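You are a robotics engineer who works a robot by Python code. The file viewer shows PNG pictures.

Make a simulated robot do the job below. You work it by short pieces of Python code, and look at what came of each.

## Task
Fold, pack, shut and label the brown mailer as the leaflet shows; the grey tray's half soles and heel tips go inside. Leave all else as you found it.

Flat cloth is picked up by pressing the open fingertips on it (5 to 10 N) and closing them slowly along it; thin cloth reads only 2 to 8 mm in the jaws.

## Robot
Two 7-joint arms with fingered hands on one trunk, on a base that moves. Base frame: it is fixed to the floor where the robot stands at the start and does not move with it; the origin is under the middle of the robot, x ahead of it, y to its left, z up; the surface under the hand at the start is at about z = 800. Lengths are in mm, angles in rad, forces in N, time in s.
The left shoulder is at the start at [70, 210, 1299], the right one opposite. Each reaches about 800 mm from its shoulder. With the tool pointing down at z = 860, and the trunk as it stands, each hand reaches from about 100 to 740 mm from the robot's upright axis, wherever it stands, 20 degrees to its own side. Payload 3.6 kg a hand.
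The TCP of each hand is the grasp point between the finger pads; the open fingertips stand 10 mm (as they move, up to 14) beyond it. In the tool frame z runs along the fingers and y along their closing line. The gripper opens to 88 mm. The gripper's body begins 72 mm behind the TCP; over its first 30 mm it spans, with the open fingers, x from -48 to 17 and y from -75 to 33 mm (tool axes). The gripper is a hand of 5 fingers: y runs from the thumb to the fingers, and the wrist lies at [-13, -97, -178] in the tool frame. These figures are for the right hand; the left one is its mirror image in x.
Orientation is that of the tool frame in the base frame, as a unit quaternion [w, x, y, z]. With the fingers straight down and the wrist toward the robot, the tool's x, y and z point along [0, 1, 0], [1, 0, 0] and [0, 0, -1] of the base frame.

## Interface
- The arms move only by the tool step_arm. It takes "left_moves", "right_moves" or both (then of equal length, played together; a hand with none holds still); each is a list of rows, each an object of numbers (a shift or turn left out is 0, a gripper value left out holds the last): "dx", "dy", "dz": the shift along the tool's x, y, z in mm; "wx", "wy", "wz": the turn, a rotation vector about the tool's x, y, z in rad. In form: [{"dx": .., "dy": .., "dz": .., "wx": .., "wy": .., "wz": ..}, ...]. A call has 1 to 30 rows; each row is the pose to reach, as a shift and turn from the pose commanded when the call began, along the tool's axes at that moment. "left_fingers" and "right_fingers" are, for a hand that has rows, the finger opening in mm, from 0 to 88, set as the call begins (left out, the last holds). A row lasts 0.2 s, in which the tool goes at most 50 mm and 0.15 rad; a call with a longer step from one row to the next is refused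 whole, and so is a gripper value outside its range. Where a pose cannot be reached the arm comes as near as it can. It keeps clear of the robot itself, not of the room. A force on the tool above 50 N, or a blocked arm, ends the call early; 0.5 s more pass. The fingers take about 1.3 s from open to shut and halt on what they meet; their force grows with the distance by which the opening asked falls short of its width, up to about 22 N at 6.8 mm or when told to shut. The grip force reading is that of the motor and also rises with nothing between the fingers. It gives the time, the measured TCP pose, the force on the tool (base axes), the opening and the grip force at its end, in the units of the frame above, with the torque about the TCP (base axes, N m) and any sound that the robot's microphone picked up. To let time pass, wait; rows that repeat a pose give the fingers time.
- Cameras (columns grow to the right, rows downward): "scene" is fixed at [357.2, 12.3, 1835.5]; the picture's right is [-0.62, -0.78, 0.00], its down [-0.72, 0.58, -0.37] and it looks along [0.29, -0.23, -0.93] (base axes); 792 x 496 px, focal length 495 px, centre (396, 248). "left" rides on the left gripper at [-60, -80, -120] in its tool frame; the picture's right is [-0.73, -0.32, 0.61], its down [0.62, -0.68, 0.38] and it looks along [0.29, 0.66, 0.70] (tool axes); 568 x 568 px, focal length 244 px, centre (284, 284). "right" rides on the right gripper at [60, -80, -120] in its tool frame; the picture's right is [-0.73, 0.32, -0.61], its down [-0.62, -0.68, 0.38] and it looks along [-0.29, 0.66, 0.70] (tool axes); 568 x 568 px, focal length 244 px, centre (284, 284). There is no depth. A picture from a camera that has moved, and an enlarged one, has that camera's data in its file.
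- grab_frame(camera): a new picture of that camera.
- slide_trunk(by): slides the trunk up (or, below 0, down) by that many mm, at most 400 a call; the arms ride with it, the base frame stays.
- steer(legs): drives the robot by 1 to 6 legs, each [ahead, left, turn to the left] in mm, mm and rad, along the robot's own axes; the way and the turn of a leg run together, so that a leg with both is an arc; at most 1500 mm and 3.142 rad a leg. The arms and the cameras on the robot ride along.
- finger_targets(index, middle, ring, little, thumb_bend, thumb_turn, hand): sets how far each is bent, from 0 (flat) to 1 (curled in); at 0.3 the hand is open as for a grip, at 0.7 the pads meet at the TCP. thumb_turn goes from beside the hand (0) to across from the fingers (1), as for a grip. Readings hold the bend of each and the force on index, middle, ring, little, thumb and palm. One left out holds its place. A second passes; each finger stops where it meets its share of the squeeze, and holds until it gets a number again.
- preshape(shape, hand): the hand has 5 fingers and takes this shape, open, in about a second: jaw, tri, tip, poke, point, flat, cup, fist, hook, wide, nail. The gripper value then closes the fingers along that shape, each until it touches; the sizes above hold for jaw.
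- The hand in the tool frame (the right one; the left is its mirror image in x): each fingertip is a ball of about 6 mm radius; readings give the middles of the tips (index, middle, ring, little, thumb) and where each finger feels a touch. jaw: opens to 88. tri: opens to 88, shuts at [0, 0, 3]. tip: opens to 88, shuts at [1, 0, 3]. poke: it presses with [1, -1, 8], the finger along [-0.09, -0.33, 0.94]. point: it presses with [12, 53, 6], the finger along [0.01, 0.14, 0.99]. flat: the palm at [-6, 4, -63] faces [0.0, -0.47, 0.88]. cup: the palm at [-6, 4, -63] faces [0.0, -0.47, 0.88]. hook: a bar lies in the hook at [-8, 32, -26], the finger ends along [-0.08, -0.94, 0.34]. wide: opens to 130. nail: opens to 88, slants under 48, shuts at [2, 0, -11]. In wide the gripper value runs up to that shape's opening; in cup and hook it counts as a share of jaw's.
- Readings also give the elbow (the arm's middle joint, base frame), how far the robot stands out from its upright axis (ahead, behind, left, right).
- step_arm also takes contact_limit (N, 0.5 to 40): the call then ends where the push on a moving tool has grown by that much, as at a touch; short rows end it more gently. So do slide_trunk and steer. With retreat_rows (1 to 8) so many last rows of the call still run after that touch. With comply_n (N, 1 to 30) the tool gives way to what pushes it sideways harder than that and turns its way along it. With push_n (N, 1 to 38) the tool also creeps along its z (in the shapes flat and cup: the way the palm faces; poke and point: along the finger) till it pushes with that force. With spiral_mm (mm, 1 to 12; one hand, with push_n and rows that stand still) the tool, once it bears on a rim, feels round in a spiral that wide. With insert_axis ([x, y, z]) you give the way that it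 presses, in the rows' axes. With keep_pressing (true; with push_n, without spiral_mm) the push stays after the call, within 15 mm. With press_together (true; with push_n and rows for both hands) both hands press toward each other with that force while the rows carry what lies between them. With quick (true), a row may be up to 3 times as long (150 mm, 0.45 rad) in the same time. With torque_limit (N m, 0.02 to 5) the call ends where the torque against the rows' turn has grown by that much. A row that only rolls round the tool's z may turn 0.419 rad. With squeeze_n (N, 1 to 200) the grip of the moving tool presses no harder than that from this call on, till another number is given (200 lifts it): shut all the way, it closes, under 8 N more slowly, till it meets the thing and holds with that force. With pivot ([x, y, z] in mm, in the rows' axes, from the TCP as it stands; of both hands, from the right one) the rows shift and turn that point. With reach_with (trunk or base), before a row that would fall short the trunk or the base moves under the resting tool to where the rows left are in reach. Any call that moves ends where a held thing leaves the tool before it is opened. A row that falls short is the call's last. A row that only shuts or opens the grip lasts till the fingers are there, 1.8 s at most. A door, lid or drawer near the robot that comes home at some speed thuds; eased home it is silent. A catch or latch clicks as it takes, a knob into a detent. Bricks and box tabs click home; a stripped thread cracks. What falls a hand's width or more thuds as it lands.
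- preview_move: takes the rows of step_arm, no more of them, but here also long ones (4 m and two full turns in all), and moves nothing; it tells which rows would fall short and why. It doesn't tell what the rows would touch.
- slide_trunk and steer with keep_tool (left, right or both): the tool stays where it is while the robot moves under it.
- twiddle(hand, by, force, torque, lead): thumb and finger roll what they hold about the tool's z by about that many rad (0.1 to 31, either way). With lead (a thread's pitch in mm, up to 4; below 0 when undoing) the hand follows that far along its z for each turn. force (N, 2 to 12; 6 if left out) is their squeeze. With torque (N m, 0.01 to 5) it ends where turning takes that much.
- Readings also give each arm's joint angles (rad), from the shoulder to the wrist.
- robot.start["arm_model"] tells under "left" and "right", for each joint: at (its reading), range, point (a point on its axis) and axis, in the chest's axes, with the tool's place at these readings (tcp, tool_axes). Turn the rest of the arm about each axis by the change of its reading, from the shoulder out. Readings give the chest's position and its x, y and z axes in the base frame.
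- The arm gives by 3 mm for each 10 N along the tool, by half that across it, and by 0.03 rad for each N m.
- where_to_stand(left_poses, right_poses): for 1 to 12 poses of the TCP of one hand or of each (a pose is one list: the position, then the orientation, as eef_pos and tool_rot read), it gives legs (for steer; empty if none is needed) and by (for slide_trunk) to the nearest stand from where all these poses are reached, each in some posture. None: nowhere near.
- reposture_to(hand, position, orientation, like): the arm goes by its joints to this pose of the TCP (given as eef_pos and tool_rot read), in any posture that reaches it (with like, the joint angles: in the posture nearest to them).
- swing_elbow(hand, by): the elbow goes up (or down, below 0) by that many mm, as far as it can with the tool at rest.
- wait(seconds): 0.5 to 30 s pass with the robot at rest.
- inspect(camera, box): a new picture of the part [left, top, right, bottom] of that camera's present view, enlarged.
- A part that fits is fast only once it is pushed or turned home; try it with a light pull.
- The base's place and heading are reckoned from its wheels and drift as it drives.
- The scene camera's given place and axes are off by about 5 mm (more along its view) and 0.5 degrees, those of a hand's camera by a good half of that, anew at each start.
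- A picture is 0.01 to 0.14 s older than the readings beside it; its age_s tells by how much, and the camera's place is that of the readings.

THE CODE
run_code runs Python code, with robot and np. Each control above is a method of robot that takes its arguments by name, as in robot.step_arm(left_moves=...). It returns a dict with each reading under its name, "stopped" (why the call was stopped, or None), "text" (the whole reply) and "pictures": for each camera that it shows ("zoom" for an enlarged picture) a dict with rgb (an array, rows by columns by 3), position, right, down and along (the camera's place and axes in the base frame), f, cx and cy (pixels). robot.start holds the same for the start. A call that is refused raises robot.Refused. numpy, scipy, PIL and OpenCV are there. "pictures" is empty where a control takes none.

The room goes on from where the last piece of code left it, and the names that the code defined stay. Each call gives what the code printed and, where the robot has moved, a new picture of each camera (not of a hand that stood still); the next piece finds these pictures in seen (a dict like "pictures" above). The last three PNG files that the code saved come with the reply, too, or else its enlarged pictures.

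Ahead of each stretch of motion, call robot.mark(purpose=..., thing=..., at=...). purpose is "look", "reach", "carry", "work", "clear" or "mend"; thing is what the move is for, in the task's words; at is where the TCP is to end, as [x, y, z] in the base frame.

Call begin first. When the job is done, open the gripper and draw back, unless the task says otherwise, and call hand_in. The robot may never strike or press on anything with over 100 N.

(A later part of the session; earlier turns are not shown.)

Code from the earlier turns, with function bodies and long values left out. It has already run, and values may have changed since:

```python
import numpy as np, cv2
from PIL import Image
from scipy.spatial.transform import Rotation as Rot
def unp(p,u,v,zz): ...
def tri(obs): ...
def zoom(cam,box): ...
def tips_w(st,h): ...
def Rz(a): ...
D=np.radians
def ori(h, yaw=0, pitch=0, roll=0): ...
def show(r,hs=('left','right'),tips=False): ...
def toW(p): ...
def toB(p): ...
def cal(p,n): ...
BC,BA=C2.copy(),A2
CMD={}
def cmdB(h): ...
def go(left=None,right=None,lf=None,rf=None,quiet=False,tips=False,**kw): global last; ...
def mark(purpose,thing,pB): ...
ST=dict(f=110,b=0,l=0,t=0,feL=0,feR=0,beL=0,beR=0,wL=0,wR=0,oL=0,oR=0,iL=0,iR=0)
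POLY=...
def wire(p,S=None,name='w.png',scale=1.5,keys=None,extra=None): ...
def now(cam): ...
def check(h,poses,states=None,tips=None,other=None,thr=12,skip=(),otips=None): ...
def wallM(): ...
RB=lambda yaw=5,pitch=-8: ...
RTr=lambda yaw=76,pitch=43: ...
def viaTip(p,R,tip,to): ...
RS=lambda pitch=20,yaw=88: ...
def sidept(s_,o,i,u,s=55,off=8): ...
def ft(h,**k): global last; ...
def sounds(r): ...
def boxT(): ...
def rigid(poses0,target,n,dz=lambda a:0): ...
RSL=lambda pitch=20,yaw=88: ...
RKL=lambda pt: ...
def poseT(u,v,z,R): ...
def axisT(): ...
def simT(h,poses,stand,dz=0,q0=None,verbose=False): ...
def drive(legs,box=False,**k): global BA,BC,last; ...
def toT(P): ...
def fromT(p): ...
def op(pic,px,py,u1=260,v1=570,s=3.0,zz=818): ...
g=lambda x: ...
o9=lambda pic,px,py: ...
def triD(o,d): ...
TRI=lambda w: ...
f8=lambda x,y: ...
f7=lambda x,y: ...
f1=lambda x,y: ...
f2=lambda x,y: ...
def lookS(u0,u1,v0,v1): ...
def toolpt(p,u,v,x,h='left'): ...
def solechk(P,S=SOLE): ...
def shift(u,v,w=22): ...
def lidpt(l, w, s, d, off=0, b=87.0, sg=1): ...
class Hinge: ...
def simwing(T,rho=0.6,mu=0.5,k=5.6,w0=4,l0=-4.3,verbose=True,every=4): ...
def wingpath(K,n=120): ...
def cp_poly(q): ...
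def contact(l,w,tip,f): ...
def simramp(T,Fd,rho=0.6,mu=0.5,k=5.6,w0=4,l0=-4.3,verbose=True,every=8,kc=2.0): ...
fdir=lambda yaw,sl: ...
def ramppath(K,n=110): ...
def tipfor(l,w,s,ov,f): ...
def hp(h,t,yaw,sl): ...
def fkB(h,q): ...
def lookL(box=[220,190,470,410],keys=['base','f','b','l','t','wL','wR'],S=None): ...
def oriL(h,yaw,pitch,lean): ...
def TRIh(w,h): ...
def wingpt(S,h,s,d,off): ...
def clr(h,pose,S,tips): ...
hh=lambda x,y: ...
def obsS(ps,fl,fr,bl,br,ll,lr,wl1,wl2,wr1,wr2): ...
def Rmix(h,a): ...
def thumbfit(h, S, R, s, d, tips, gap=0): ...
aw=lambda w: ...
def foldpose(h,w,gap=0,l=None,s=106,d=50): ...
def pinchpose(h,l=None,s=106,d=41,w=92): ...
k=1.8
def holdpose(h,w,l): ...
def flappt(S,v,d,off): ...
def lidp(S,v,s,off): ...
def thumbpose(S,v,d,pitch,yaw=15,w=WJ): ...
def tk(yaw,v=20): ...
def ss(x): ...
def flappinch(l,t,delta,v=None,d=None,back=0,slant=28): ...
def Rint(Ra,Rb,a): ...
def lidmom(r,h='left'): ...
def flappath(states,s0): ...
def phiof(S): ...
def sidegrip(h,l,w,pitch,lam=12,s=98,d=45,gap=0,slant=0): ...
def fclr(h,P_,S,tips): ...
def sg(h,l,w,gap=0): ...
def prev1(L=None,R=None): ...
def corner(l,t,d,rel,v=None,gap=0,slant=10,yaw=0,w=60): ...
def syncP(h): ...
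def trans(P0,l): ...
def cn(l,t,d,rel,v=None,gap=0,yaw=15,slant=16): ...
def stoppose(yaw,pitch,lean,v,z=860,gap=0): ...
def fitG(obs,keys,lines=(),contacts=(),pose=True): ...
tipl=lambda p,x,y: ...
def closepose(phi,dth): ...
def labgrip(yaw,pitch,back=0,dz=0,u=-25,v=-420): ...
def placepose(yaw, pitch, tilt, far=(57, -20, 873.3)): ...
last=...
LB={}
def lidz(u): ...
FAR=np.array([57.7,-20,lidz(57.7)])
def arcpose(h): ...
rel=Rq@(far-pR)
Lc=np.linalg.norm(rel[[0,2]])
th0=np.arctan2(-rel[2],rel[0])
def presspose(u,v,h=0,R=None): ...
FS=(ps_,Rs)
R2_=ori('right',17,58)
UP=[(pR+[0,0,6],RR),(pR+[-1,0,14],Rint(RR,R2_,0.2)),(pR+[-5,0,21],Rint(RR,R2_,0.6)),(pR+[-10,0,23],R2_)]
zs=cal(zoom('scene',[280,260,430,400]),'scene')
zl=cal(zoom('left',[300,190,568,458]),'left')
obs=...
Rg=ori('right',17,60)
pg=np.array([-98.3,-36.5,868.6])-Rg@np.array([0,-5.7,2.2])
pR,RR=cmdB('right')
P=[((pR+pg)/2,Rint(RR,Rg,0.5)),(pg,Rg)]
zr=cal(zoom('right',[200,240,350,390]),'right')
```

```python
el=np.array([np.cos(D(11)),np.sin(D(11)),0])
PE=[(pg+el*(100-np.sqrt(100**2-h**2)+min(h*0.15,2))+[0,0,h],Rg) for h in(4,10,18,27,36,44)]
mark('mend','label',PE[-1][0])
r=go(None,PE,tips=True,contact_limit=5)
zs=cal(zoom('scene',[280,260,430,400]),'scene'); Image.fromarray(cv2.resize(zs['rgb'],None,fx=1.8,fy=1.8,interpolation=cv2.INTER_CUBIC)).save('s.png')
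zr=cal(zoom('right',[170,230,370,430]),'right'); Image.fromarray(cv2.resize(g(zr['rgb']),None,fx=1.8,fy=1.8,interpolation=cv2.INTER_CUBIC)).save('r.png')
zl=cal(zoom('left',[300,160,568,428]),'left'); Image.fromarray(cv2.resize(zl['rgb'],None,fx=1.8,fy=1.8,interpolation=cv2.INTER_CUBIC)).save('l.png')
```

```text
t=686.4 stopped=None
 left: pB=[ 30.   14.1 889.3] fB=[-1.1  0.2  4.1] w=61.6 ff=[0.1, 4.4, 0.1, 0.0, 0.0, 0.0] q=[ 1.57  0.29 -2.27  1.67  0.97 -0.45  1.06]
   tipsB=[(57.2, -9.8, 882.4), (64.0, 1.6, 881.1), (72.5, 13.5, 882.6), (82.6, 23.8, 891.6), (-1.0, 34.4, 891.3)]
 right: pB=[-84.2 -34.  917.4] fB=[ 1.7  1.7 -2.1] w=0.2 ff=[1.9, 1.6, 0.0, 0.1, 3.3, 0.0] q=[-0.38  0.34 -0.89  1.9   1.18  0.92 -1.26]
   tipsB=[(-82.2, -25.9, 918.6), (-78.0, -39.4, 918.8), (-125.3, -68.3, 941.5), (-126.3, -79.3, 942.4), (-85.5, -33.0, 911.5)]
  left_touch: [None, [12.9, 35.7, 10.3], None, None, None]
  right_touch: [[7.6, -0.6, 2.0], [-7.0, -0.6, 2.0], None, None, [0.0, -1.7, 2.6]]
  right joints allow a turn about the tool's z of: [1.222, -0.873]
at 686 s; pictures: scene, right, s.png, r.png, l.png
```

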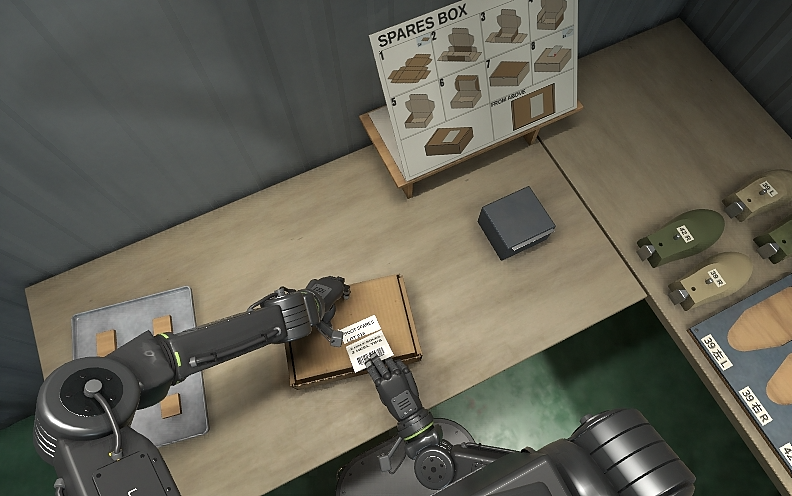

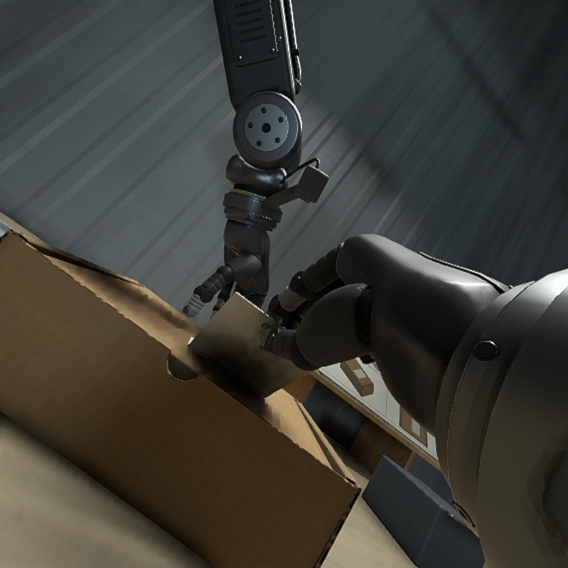

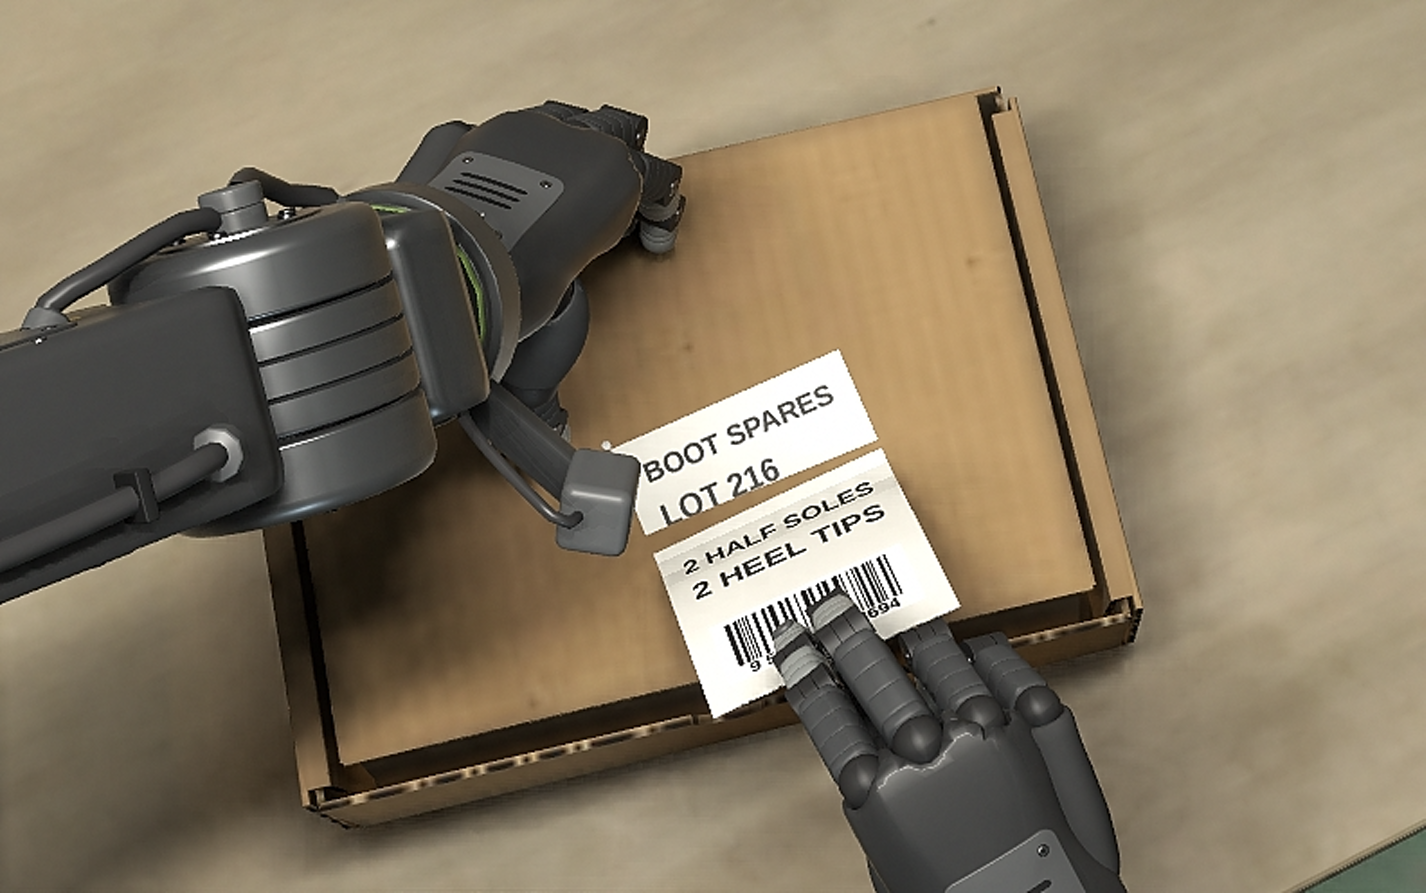

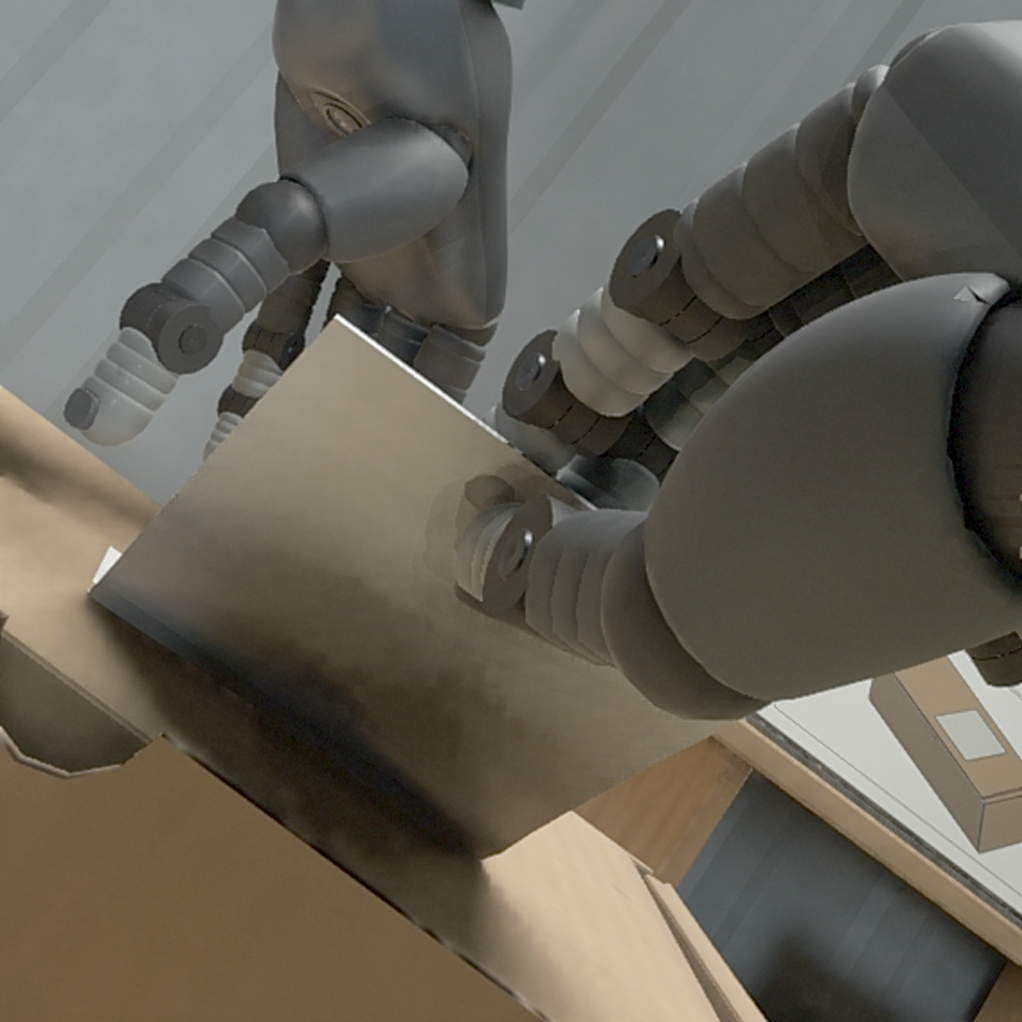

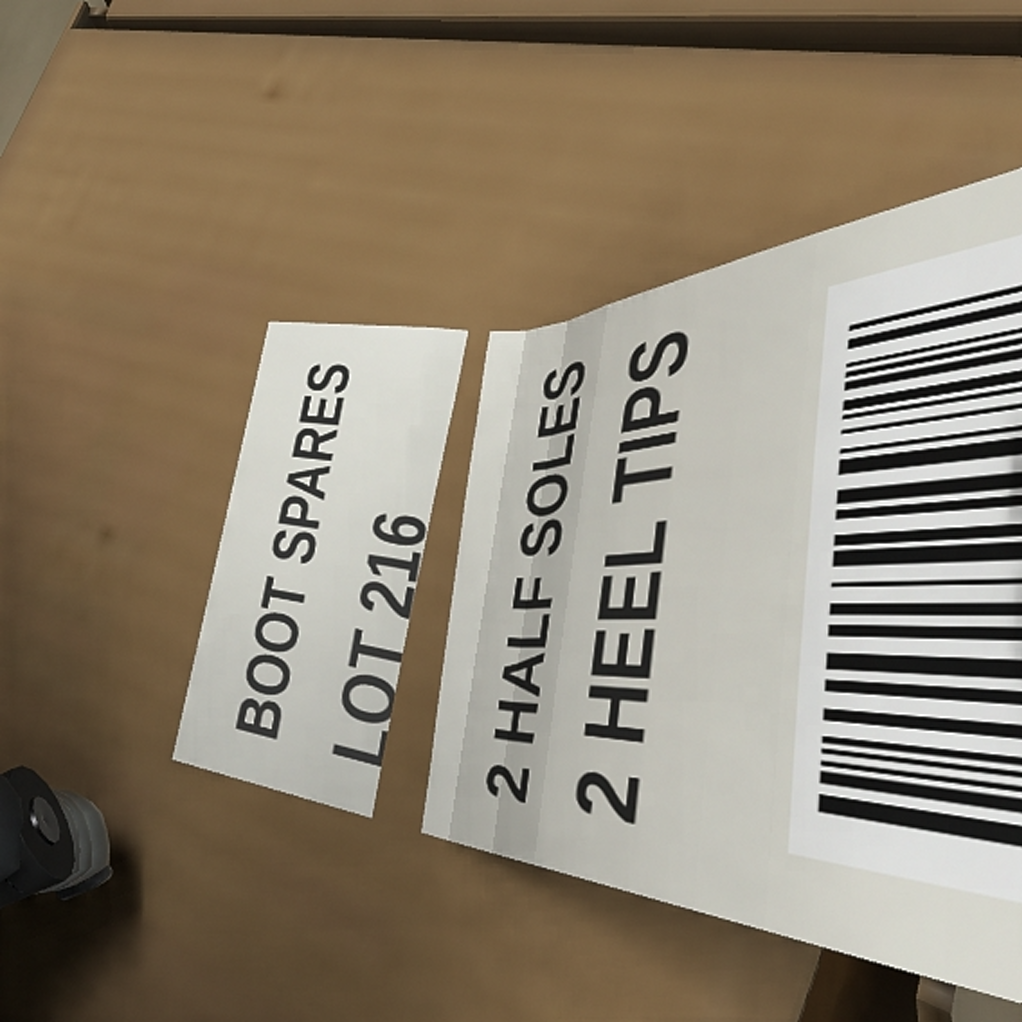

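```python
from PIL import Image
def sv(p,name,kk=1.0):
    im=Image.fromarray(np.asarray(p['rgb']).astype(np.uint8))
    if kk!=1: im=im.resize((int(im.width*kk),int(im.height*kk)),Image.LANCZOS)
    im.save(name)
zs=zoom('scene',[260,240,440,400]); pl=now('left'); pr=now('right')
sv(zs,'zs.png'); sv(pl,'pl.png',1.8); sv(pr,'pr.png',1.8)
print(zs['rgb'].shape)
show(last,tips=True)
print(cmdB('right')[0],cmdB('left')[0])
print(Lc,th0,FAR,rel)
```

```text
(496, 792, 3)
t=686.4 stopped=None
 left: pB=[ 30.   14.1 889.3] fB=[-1.1  0.2  4.1] w=61.6 ff=[0.1, 4.4, 0.1, 0.0, 0.0, 0.0] q=[ 1.57  0.29 -2.27  1.67  0.97 -0.45  1.06]
   tipsB=[(57.2, -9.8, 882.4), (64.0, 1.6, 881.1), (72.5, 13.5, 882.6), (82.6, 23.8, 891.6), (-1.0, 34.4, 891.3)]
 right: pB=[-84.2 -34.  917.4] fB=[ 1.7  1.7 -2.1] w=0.2 ff=[1.9, 1.6, 0.0, 0.1, 3.3, 0.0] q=[-0.38  0.34 -0.89  1.9   1.18  0.92 -1.26]
   tipsB=[(-82.2, -25.9, 918.6), (-78.0, -39.4, 918.8), (-125.3, -68.3, 941.5), (-126.3, -79.3, 942.4), (-85.5, -33.0, 911.5)]
  left_touch: [None, [12.9, 35.7, 10.3], None, None, None]
  right_touch: [[7.6, -0.6, 2.0], [-7.0, -0.6, 2.0], None, None, [0.0, -1.7, 2.6]]
  right joints allow a turn about the tool's z of: [1.222, -0.873]
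[-85.42  -33.896 918.636] [ 29.477  13.208 887.219]
102.5808896459065 0.7624704828764426 [ 57.7   -20.    873.091] [ 74.18    0.022 -70.854]
at 686 s; pictures: zs.png, pl.png, pr.png
```

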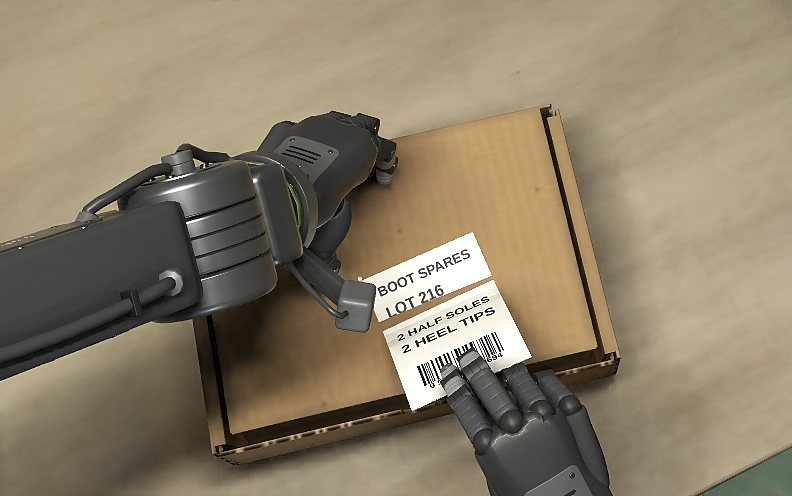

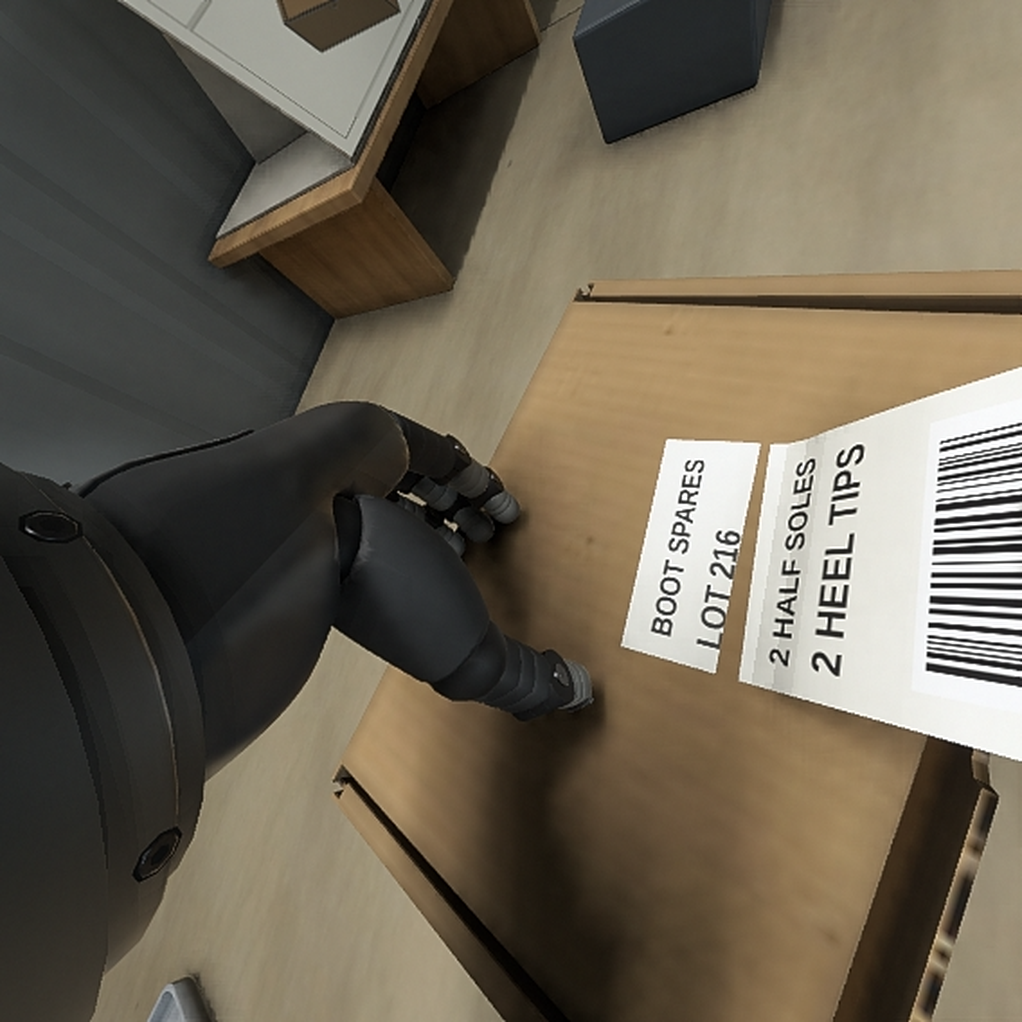

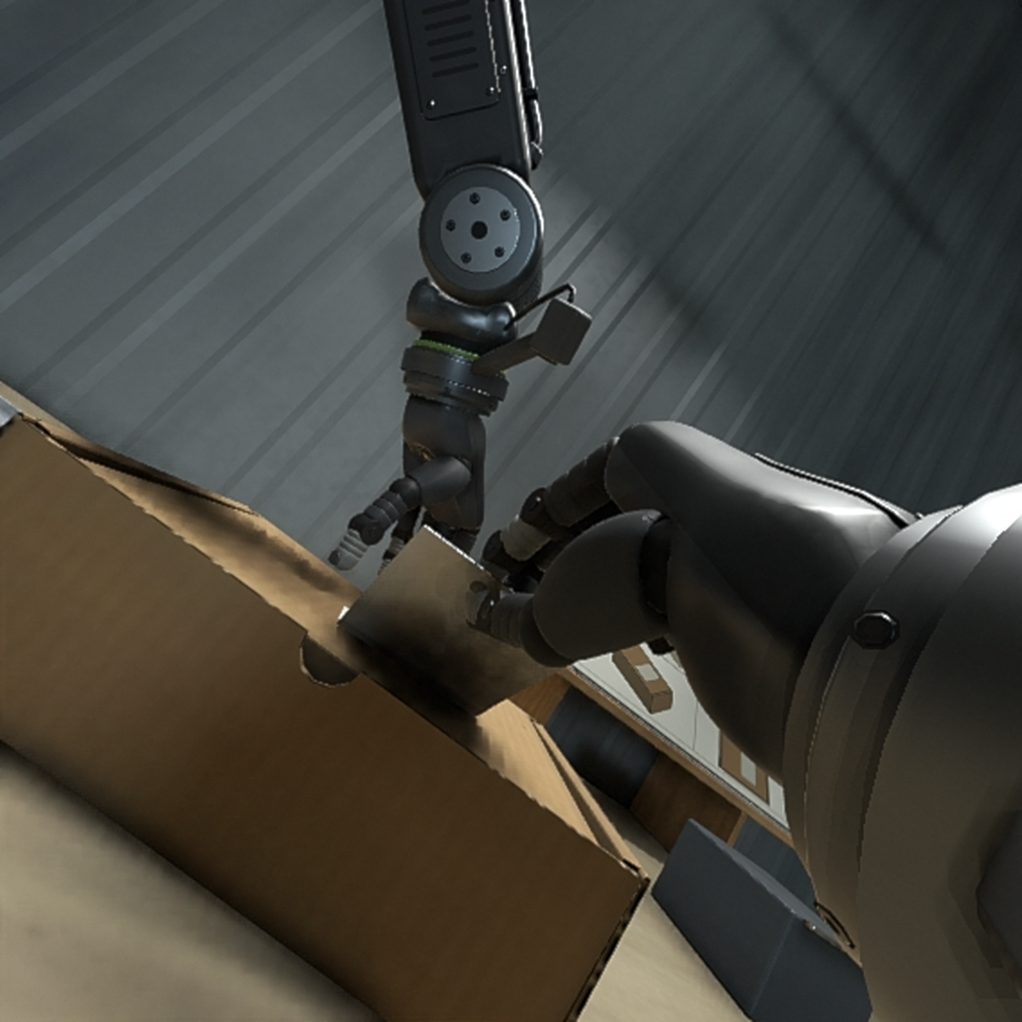

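```python
print(ST); print(toB(pr['position']),toB(pl['position']))
zs=cal(zs,'scene')
```

```text
{'f': 86.5, 'b': 89.1, 'l': 92.3, 't': 88, 'feL': 90, 'feR': 90, 'beL': 90, 'beR': 90, 'wL': 88, 'wR': 88, 'oL': 90, 'oR': 90, 'iL': 180, 'iR': 180}
[-241.952  -19.555  909.054] [ -49.993   10.202 1020.677]
at 686 s; pictures: none, as the robot has not moved
```

```python
kk=['l','f','b','oL','oR']
wire(zs,name='w1.png',scale=1.8,keys=kk); wire(pl,name='w2.png',scale=1.8,keys=kk); wire(pr,name='w3.png',scale=1.8,keys=kk)
```

```text
at 686 s; pictures: w1.png, w2.png, w3.png
```

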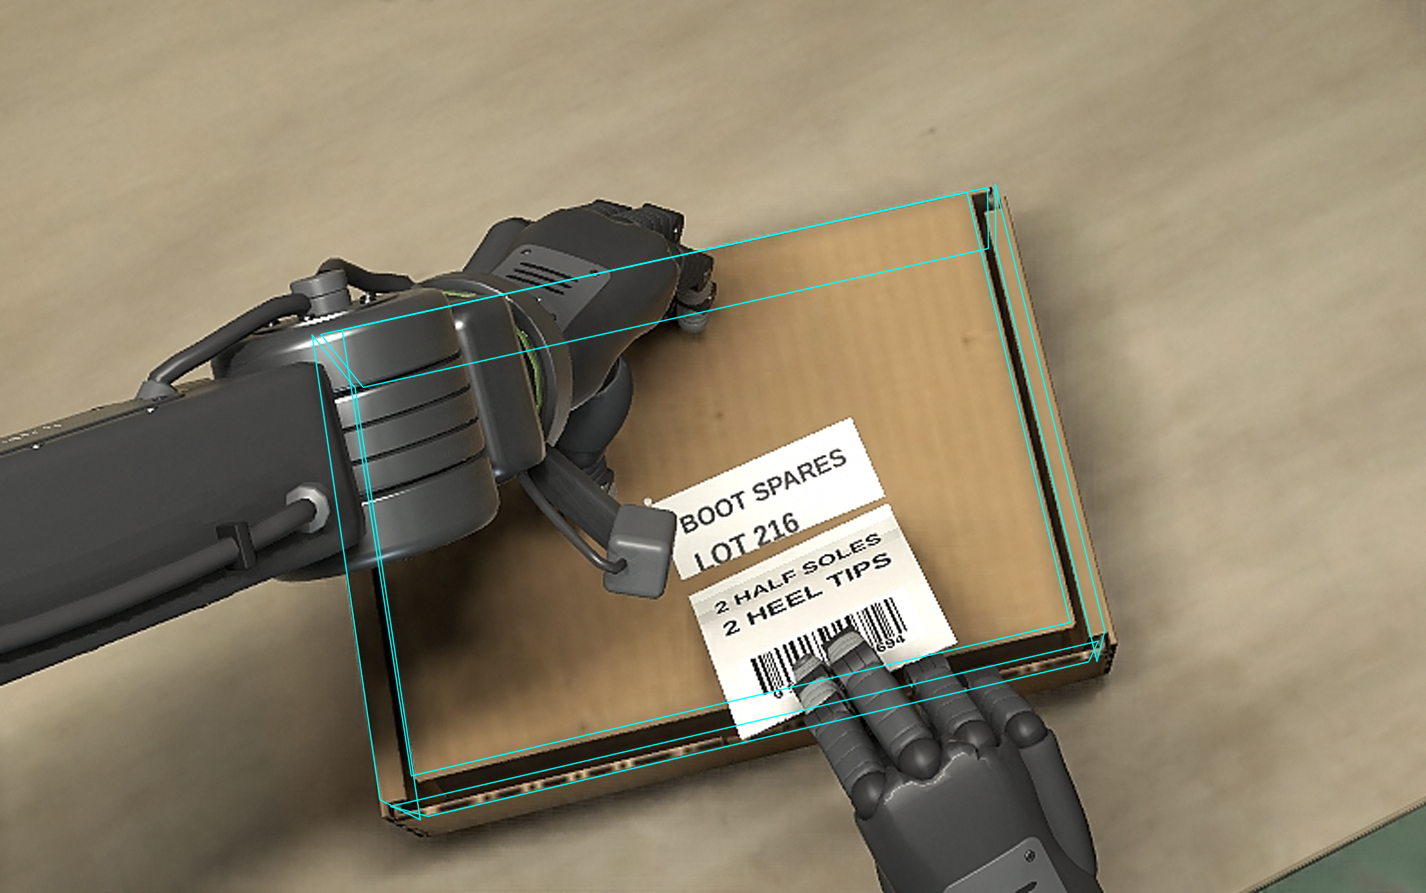

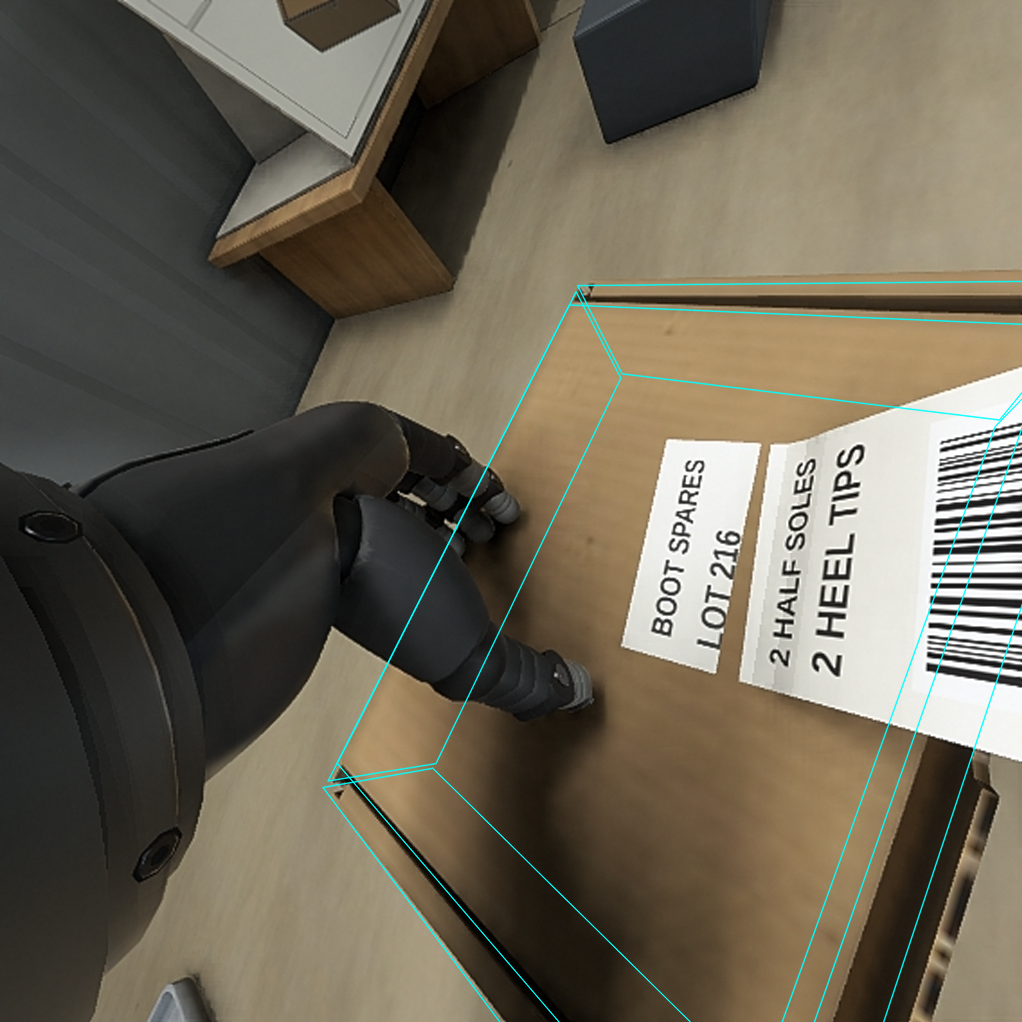

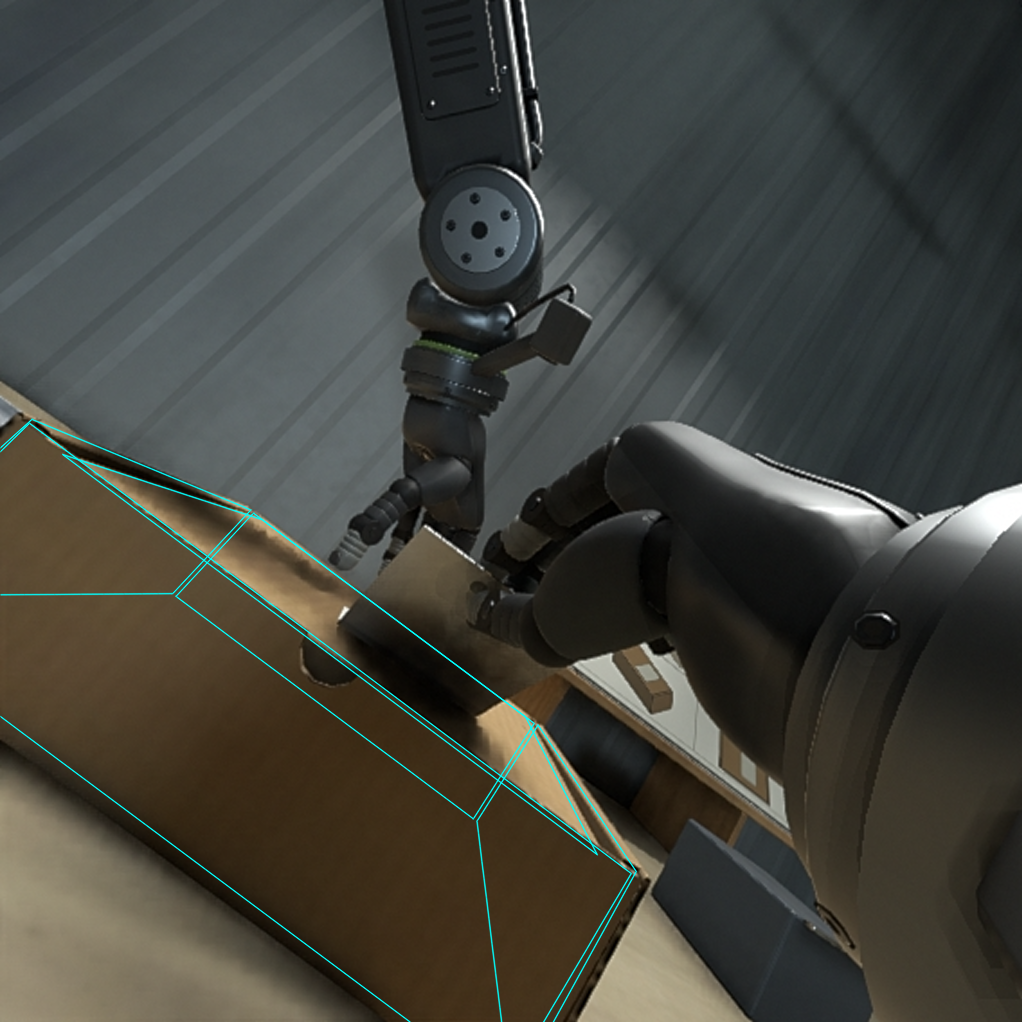

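```python
g=lambda x,y:(x/1.8,y/1.8)
obs=[(zs,g(417,781),'l',(311.7,115,-1.5)),(zs,g(1075,627),'l',(311.7,-115,-1.5)),(zs,g(993,186),'b',(152.2,-122.7,0)),
     (pl,g(580,288),'b',(152.2,-122.7,0)),(pl,g(336,772),'b',(152.2,122.7,0))]
print(BC,BA); fitG(obs,[]); print(BC,BA,boxT() if callable(boxT) else boxT)
# label far corners and hinge
for nm,a,b in [('BR',(851,418),(668,439)),('HR',(888,502),(766,444))]:
    X,e=tri([(zs,*g(*a)),(pl,*g(*b))]); print(nm,toB(X).round(1),np.round(e,1))
for nm,b in [('BL',(622,646)),('BR',(668,439)),('HL',(735,680)),('HR',(768,444))]:
    print(nm,toB(unp(pl,*g(*b),872)).round(1))
for nm,a in [('BR',(851,418)),('HR',(888,502)),('HL',(688,592))]:
    print(nm,toB(unp(zs,*g(*a),872)).round(1))
show(last,tips=True)
```

```text
[595.582 -36.42 ] -0.4410083158721293
box in table frame [-10.1   1.1] -13.12
{} res [ 0.2 -1.5  0.9 -1.   0.8  1.4  0.4 -0.3 -1.5  1.9]
[593.54  -38.114] -0.44305271647963695 (array([-10.091,   1.122]), np.float64(-13.115655475133028))
BR [ 10.1 -53.8 875.2] [0.3 0.3]
HR [-20.8 -60.2 872.6] [0.5 0.5]
BL [ -4.2  19.2 872. ]
BR [ 11.  -55.3 872. ]
HL [-37.2  12.7 872. ]
HR [-20.7 -60.7 872. ]
BR [ 11.1 -53.8 872. ]
HR [-21.1 -60.2 872. ]
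HL [-36.4  13.9 872. ]
t=686.4 stopped=None
 left: pB=[ 31.1  16.5 889.3] fB=[-1.1  0.2  4.1] w=61.6 ff=[0.1, 4.4, 0.1, 0.0, 0.0, 0.0] q=[ 1.57  0.29 -2.27  1.67  0.97 -0.45  1.06]
   tipsB=[(58.3, -7.2, 882.4), (65.1, 4.2, 881.1), (73.6, 16.0, 882.6), (83.7, 26.3, 891.6), (0.1, 36.8, 891.3)]
 right: pB=[-83.  -31.8 917.4] fB=[ 1.7  1.7 -2.1] w=0.2 ff=[1.9, 1.6, 0.0, 0.1, 3.3, 0.0] q=[-0.38  0.34 -0.89  1.9   1.18  0.92 -1.26]
   tipsB=[(-81.1, -23.6, 918.6), (-76.8, -37.2, 918.8), (-124.0, -66.2, 941.5), (-125.1, -77.1, 942.4), (-84.3, -30.8, 911.5)]
  left_touch: [None, [12.9, 35.7, 10.3], None, None, None]
  right_touch: [[7.6, -0.6, 2.0], [-7.0, -0.6, 2.0], None, None, [0.0, -1.7, 2.6]]
  right joints allow a turn about the tool's z of: [1.222, -0.873]
at 686 s; pictures: none, as the robot has not moved
```

```python
pL,RL=cmdB('left'); TLn=np.array(last['left_fingertips'],float)
mid=pL+RL@TLn[1]; th=pL+RL@TLn[4]; print(mid.round(1),th.round(1))
d=th-mid; dh=np.array([d[0],d[1],0]); dh/=np.linalg.norm(dh); ax=np.cross([0,0,1],dh)
def Lpose(deg,dz=0):
    Rr=Rot.from_rotvec(ax*D(deg)).as_matrix(); R=Rr@RL
    return mid+[0,0,dz]-R@TLn[1],R
for deg,dz in((10,0),(13,1.5),(14,2.5)):
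    p_,R_=Lpose(deg,dz); print(deg,[(p_+R_@t).round(1) for t in TLn])
PL=[Lpose(3),Lpose(6),Lpose(9,0.3),Lpose(11,1),Lpose(13,1.8),Lpose(14.5,2.5),Lpose(14.5,2.5)]
check('left',PL,thr=40,skip=[k_ for k_ in POLY if k_!='l'])
print(prev1(PL))
```

```text
[ 64.6   3.2 879.3] [ -0.4  36.1 889. ]
10 [array([ 57.6,  -8.1, 880.3]), array([ 64.6,   3.2, 879.3]), array([ 72.9,  15.2, 881.2]), array([ 81.4,  26.2, 890.8]), array([ -0.9,  36.3, 876.2])]
13 [array([ 57.6,  -8. , 881.7]), array([ 64.6,   3.2, 880.8]), array([ 72.8,  15.3, 882.8]), array([ 80.9,  26.5, 892.5]), array([ -0.7,  36.2, 873.9])]
14 [array([ 57.6,  -8. , 882.7]), array([ 64.6,   3.2, 881.8]), array([ 72.8,  15.3, 883.8]), array([ 80.7,  26.6, 893.6]), array([ -0.6,  36.2, 873.6])]
left 7 rows: {'l': (-5.7, 5, 'thumb tip')}
every row is in reach
at 686 s; pictures: scene
```

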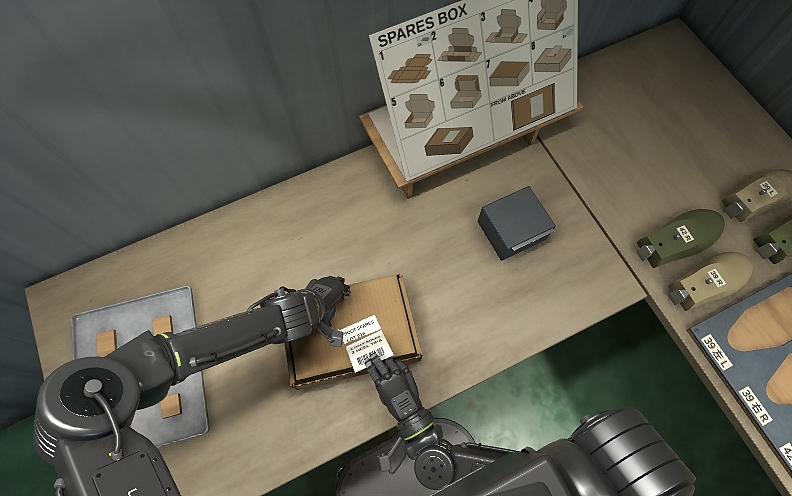

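```python
mark('mend','mailer lid (hold it down for peeling the label)',PL[-1][0])
r=go(left=PL,tips=True,contact_limit=12)
```

```text
t=688.1 stopped=None
 left: pB=[ 29.7  16.3 884.5] fB=[ 0.5 -0.8 11.9] w=61.8 ff=[0.0, 0.0, 0.1, 0.0, 11.8, 0.1] q=[ 1.33  0.48 -2.05  1.78  0.4  -0.52  1.24]
   tipsB=[(57.4, -7.9, 886.0), (65.3, 4.9, 883.7), (72.7, 15.3, 887.2), (80.8, 26.5, 897.0), (-0.6, 36.7, 877.8)]
 right: pB=[-83.4 -31.7 917.6] fB=[ 2.   1.3 -2.6] w=0.2 ff=[2.4, 1.8, 0.0, 0.1, 4.1, 0.0] q=[-0.38  0.34 -0.89  1.89  1.18  0.92 -1.25]
   tipsB=[(-81.4, -23.6, 918.8), (-77.2, -37.1, 919.0), (-124.1, -65.9, 942.5), (-125.5, -77.1, 942.4), (-84.5, -31.9, 910.9)]
  left_touch: [None, None, None, None, [4.1, -41.1, 9.6]]
  right_touch: [[6.3, -0.1, 1.8], [-6.5, -1.2, 2.5], None, None, [0.5, -3.0, 3.0]]
  left joints allow a turn about the tool's z of: [5.76, -2.443]
at 688 s; pictures: scene, left
```

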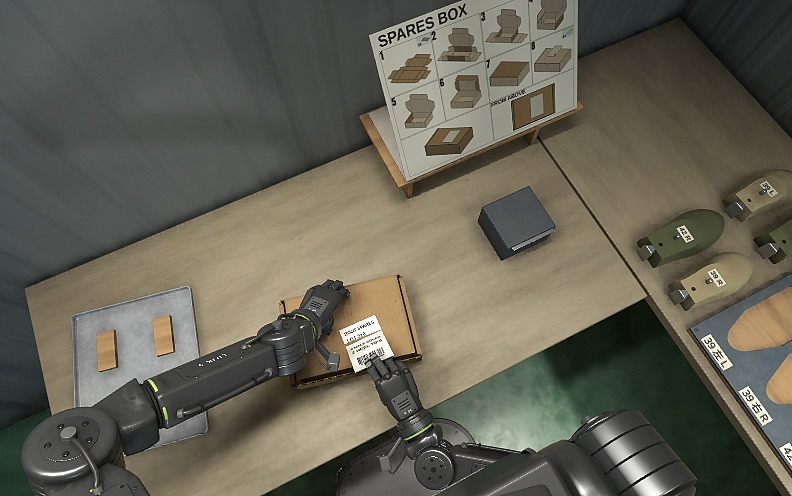

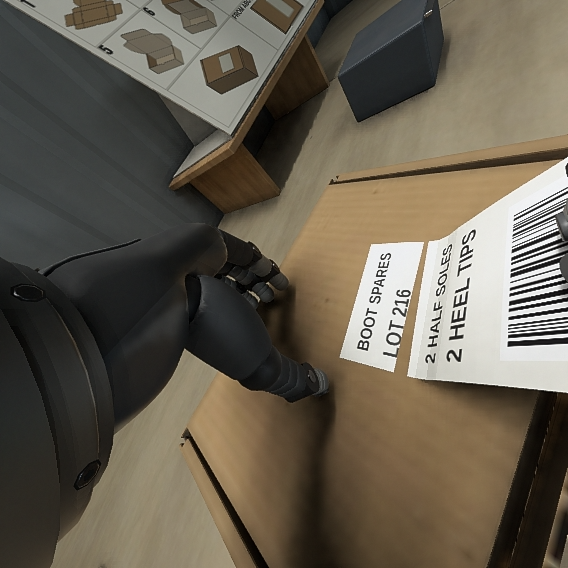

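```python
pR,RR=cmdB('right'); print(pR, np.degrees(np.arcsin(-RR[2,2])))
el=np.array([np.cos(D(11.3)),np.sin(D(11.3)),0]); axh=np.cross([0,0,1],el)   # hinge axis (to the left)
Hh=np.array([-33.8,-25,871.3])
def arcR(a,rot,ext=0):
    Ra=Rot.from_rotvec(axh*D(a)).as_matrix(); d=Ra@(pR-Hh); 
    d2=d-axh*(d@axh); d=d+ext*d2/np.linalg.norm(d2)
    return Hh+d,Rot.from_rotvec(axh*D(rot)).as_matrix()@RR
PA=[arcR(a,a*0.6,-1.0*min(1,a/8)) for a in (3,7,11,15,19,23,26,28)]
print([p[0].round(1) for p in PA])
check('right',PA+[arcR(28,16.8,e) for e in(10,20,30,40)],thr=45,skip=[k_ for k_ in POLY if k_ not in('l','f')])
print(prev1(None,PA+[arcR(28,16.8,e) for e in(10,20,30,40)]))
```

```text
[-84.232 -31.664 918.636] 30.00000000000001
[array([-81.5, -31.1, 921. ]), array([-77.7, -30.3, 923.8]), array([-73.9, -29.6, 926.6]), array([-70. , -28.8, 929.3]), array([-65.9, -28. , 931.7]), array([-61.7, -27.2, 933.8]), array([-58.5, -26.5, 935.2]), array([-56.3, -26.1, 936. ])]
right 12 rows: {'f': (33.8, 0, 'thumb tip'), 'l': (37.8, 0, 'thumb tip'), 'other hand': (25.3, 11, 'index')}
every row is in reach
at 688 s; pictures: scene
```

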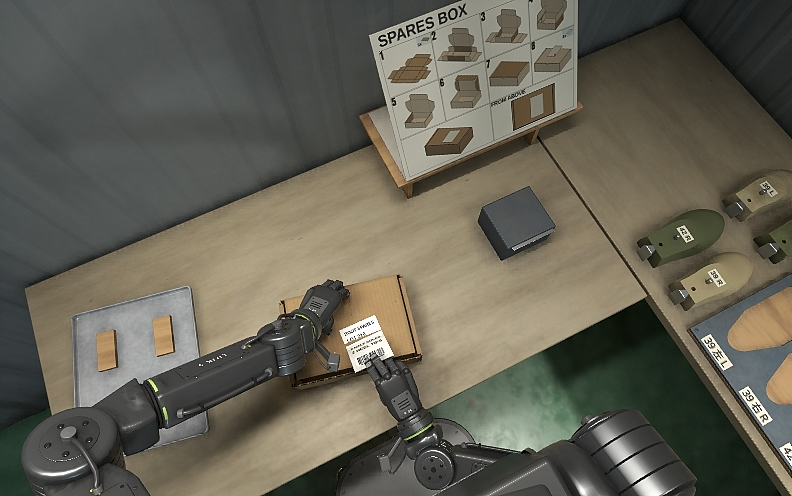

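```python
mark('mend','label (peel it off the wrong place)',arcR(28,16.8,30)[0])
r=go(right=PA,tips=True,contact_limit=7,squeeze_n=14,rf=0)
pl=now('left'); sv(pl,'pl.png',1.8); pr=now('right'); sv(pr,'pr.png',1.8)
```

```text
t=690.2 stopped=None
 left: pB=[ 29.5  16.6 884.4] fB=[-0.9  1.  12. ] w=60.2 ff=[0.0, 0.1, 0.0, 0.1, 11.7, 0.0] q=[ 1.34  0.48 -2.06  1.78  0.4  -0.52  1.24]
   tipsB=[(57.2, -7.7, 885.8), (65.1, 5.1, 883.5), (72.5, 15.5, 887.0), (80.6, 26.7, 896.9), (-0.8, 36.9, 877.7)]
 right: pB=[-57.4 -25.7 935.3] fB=[ 0.4 -0.8 -1.1] w=0.2 ff=[7.4, 4.3, 0.0, 0.0, 12.2, 0.1] q=[-0.44  0.22 -0.73  2.13  1.81  0.71 -1.88]
   tipsB=[(-55.1, -16.9, 935.8), (-51.3, -31.7, 935.4), (-89.1, -58.1, 972.7), (-90.3, -69.3, 973.5), (-59.8, -26.6, 929.8)]
  left_touch: [None, None, None, None, [4.1, -40.4, 9.2]]
  right_touch: [[7.3, 0.3, 2.7], [-8.2, -0.7, 1.8], None, None, [-0.1, -0.4, 2.6]]
  right joints allow a turn about the tool's z of: [0.524, -1.222]
at 690 s; pictures: scene, right, pl.png, pr.png
```

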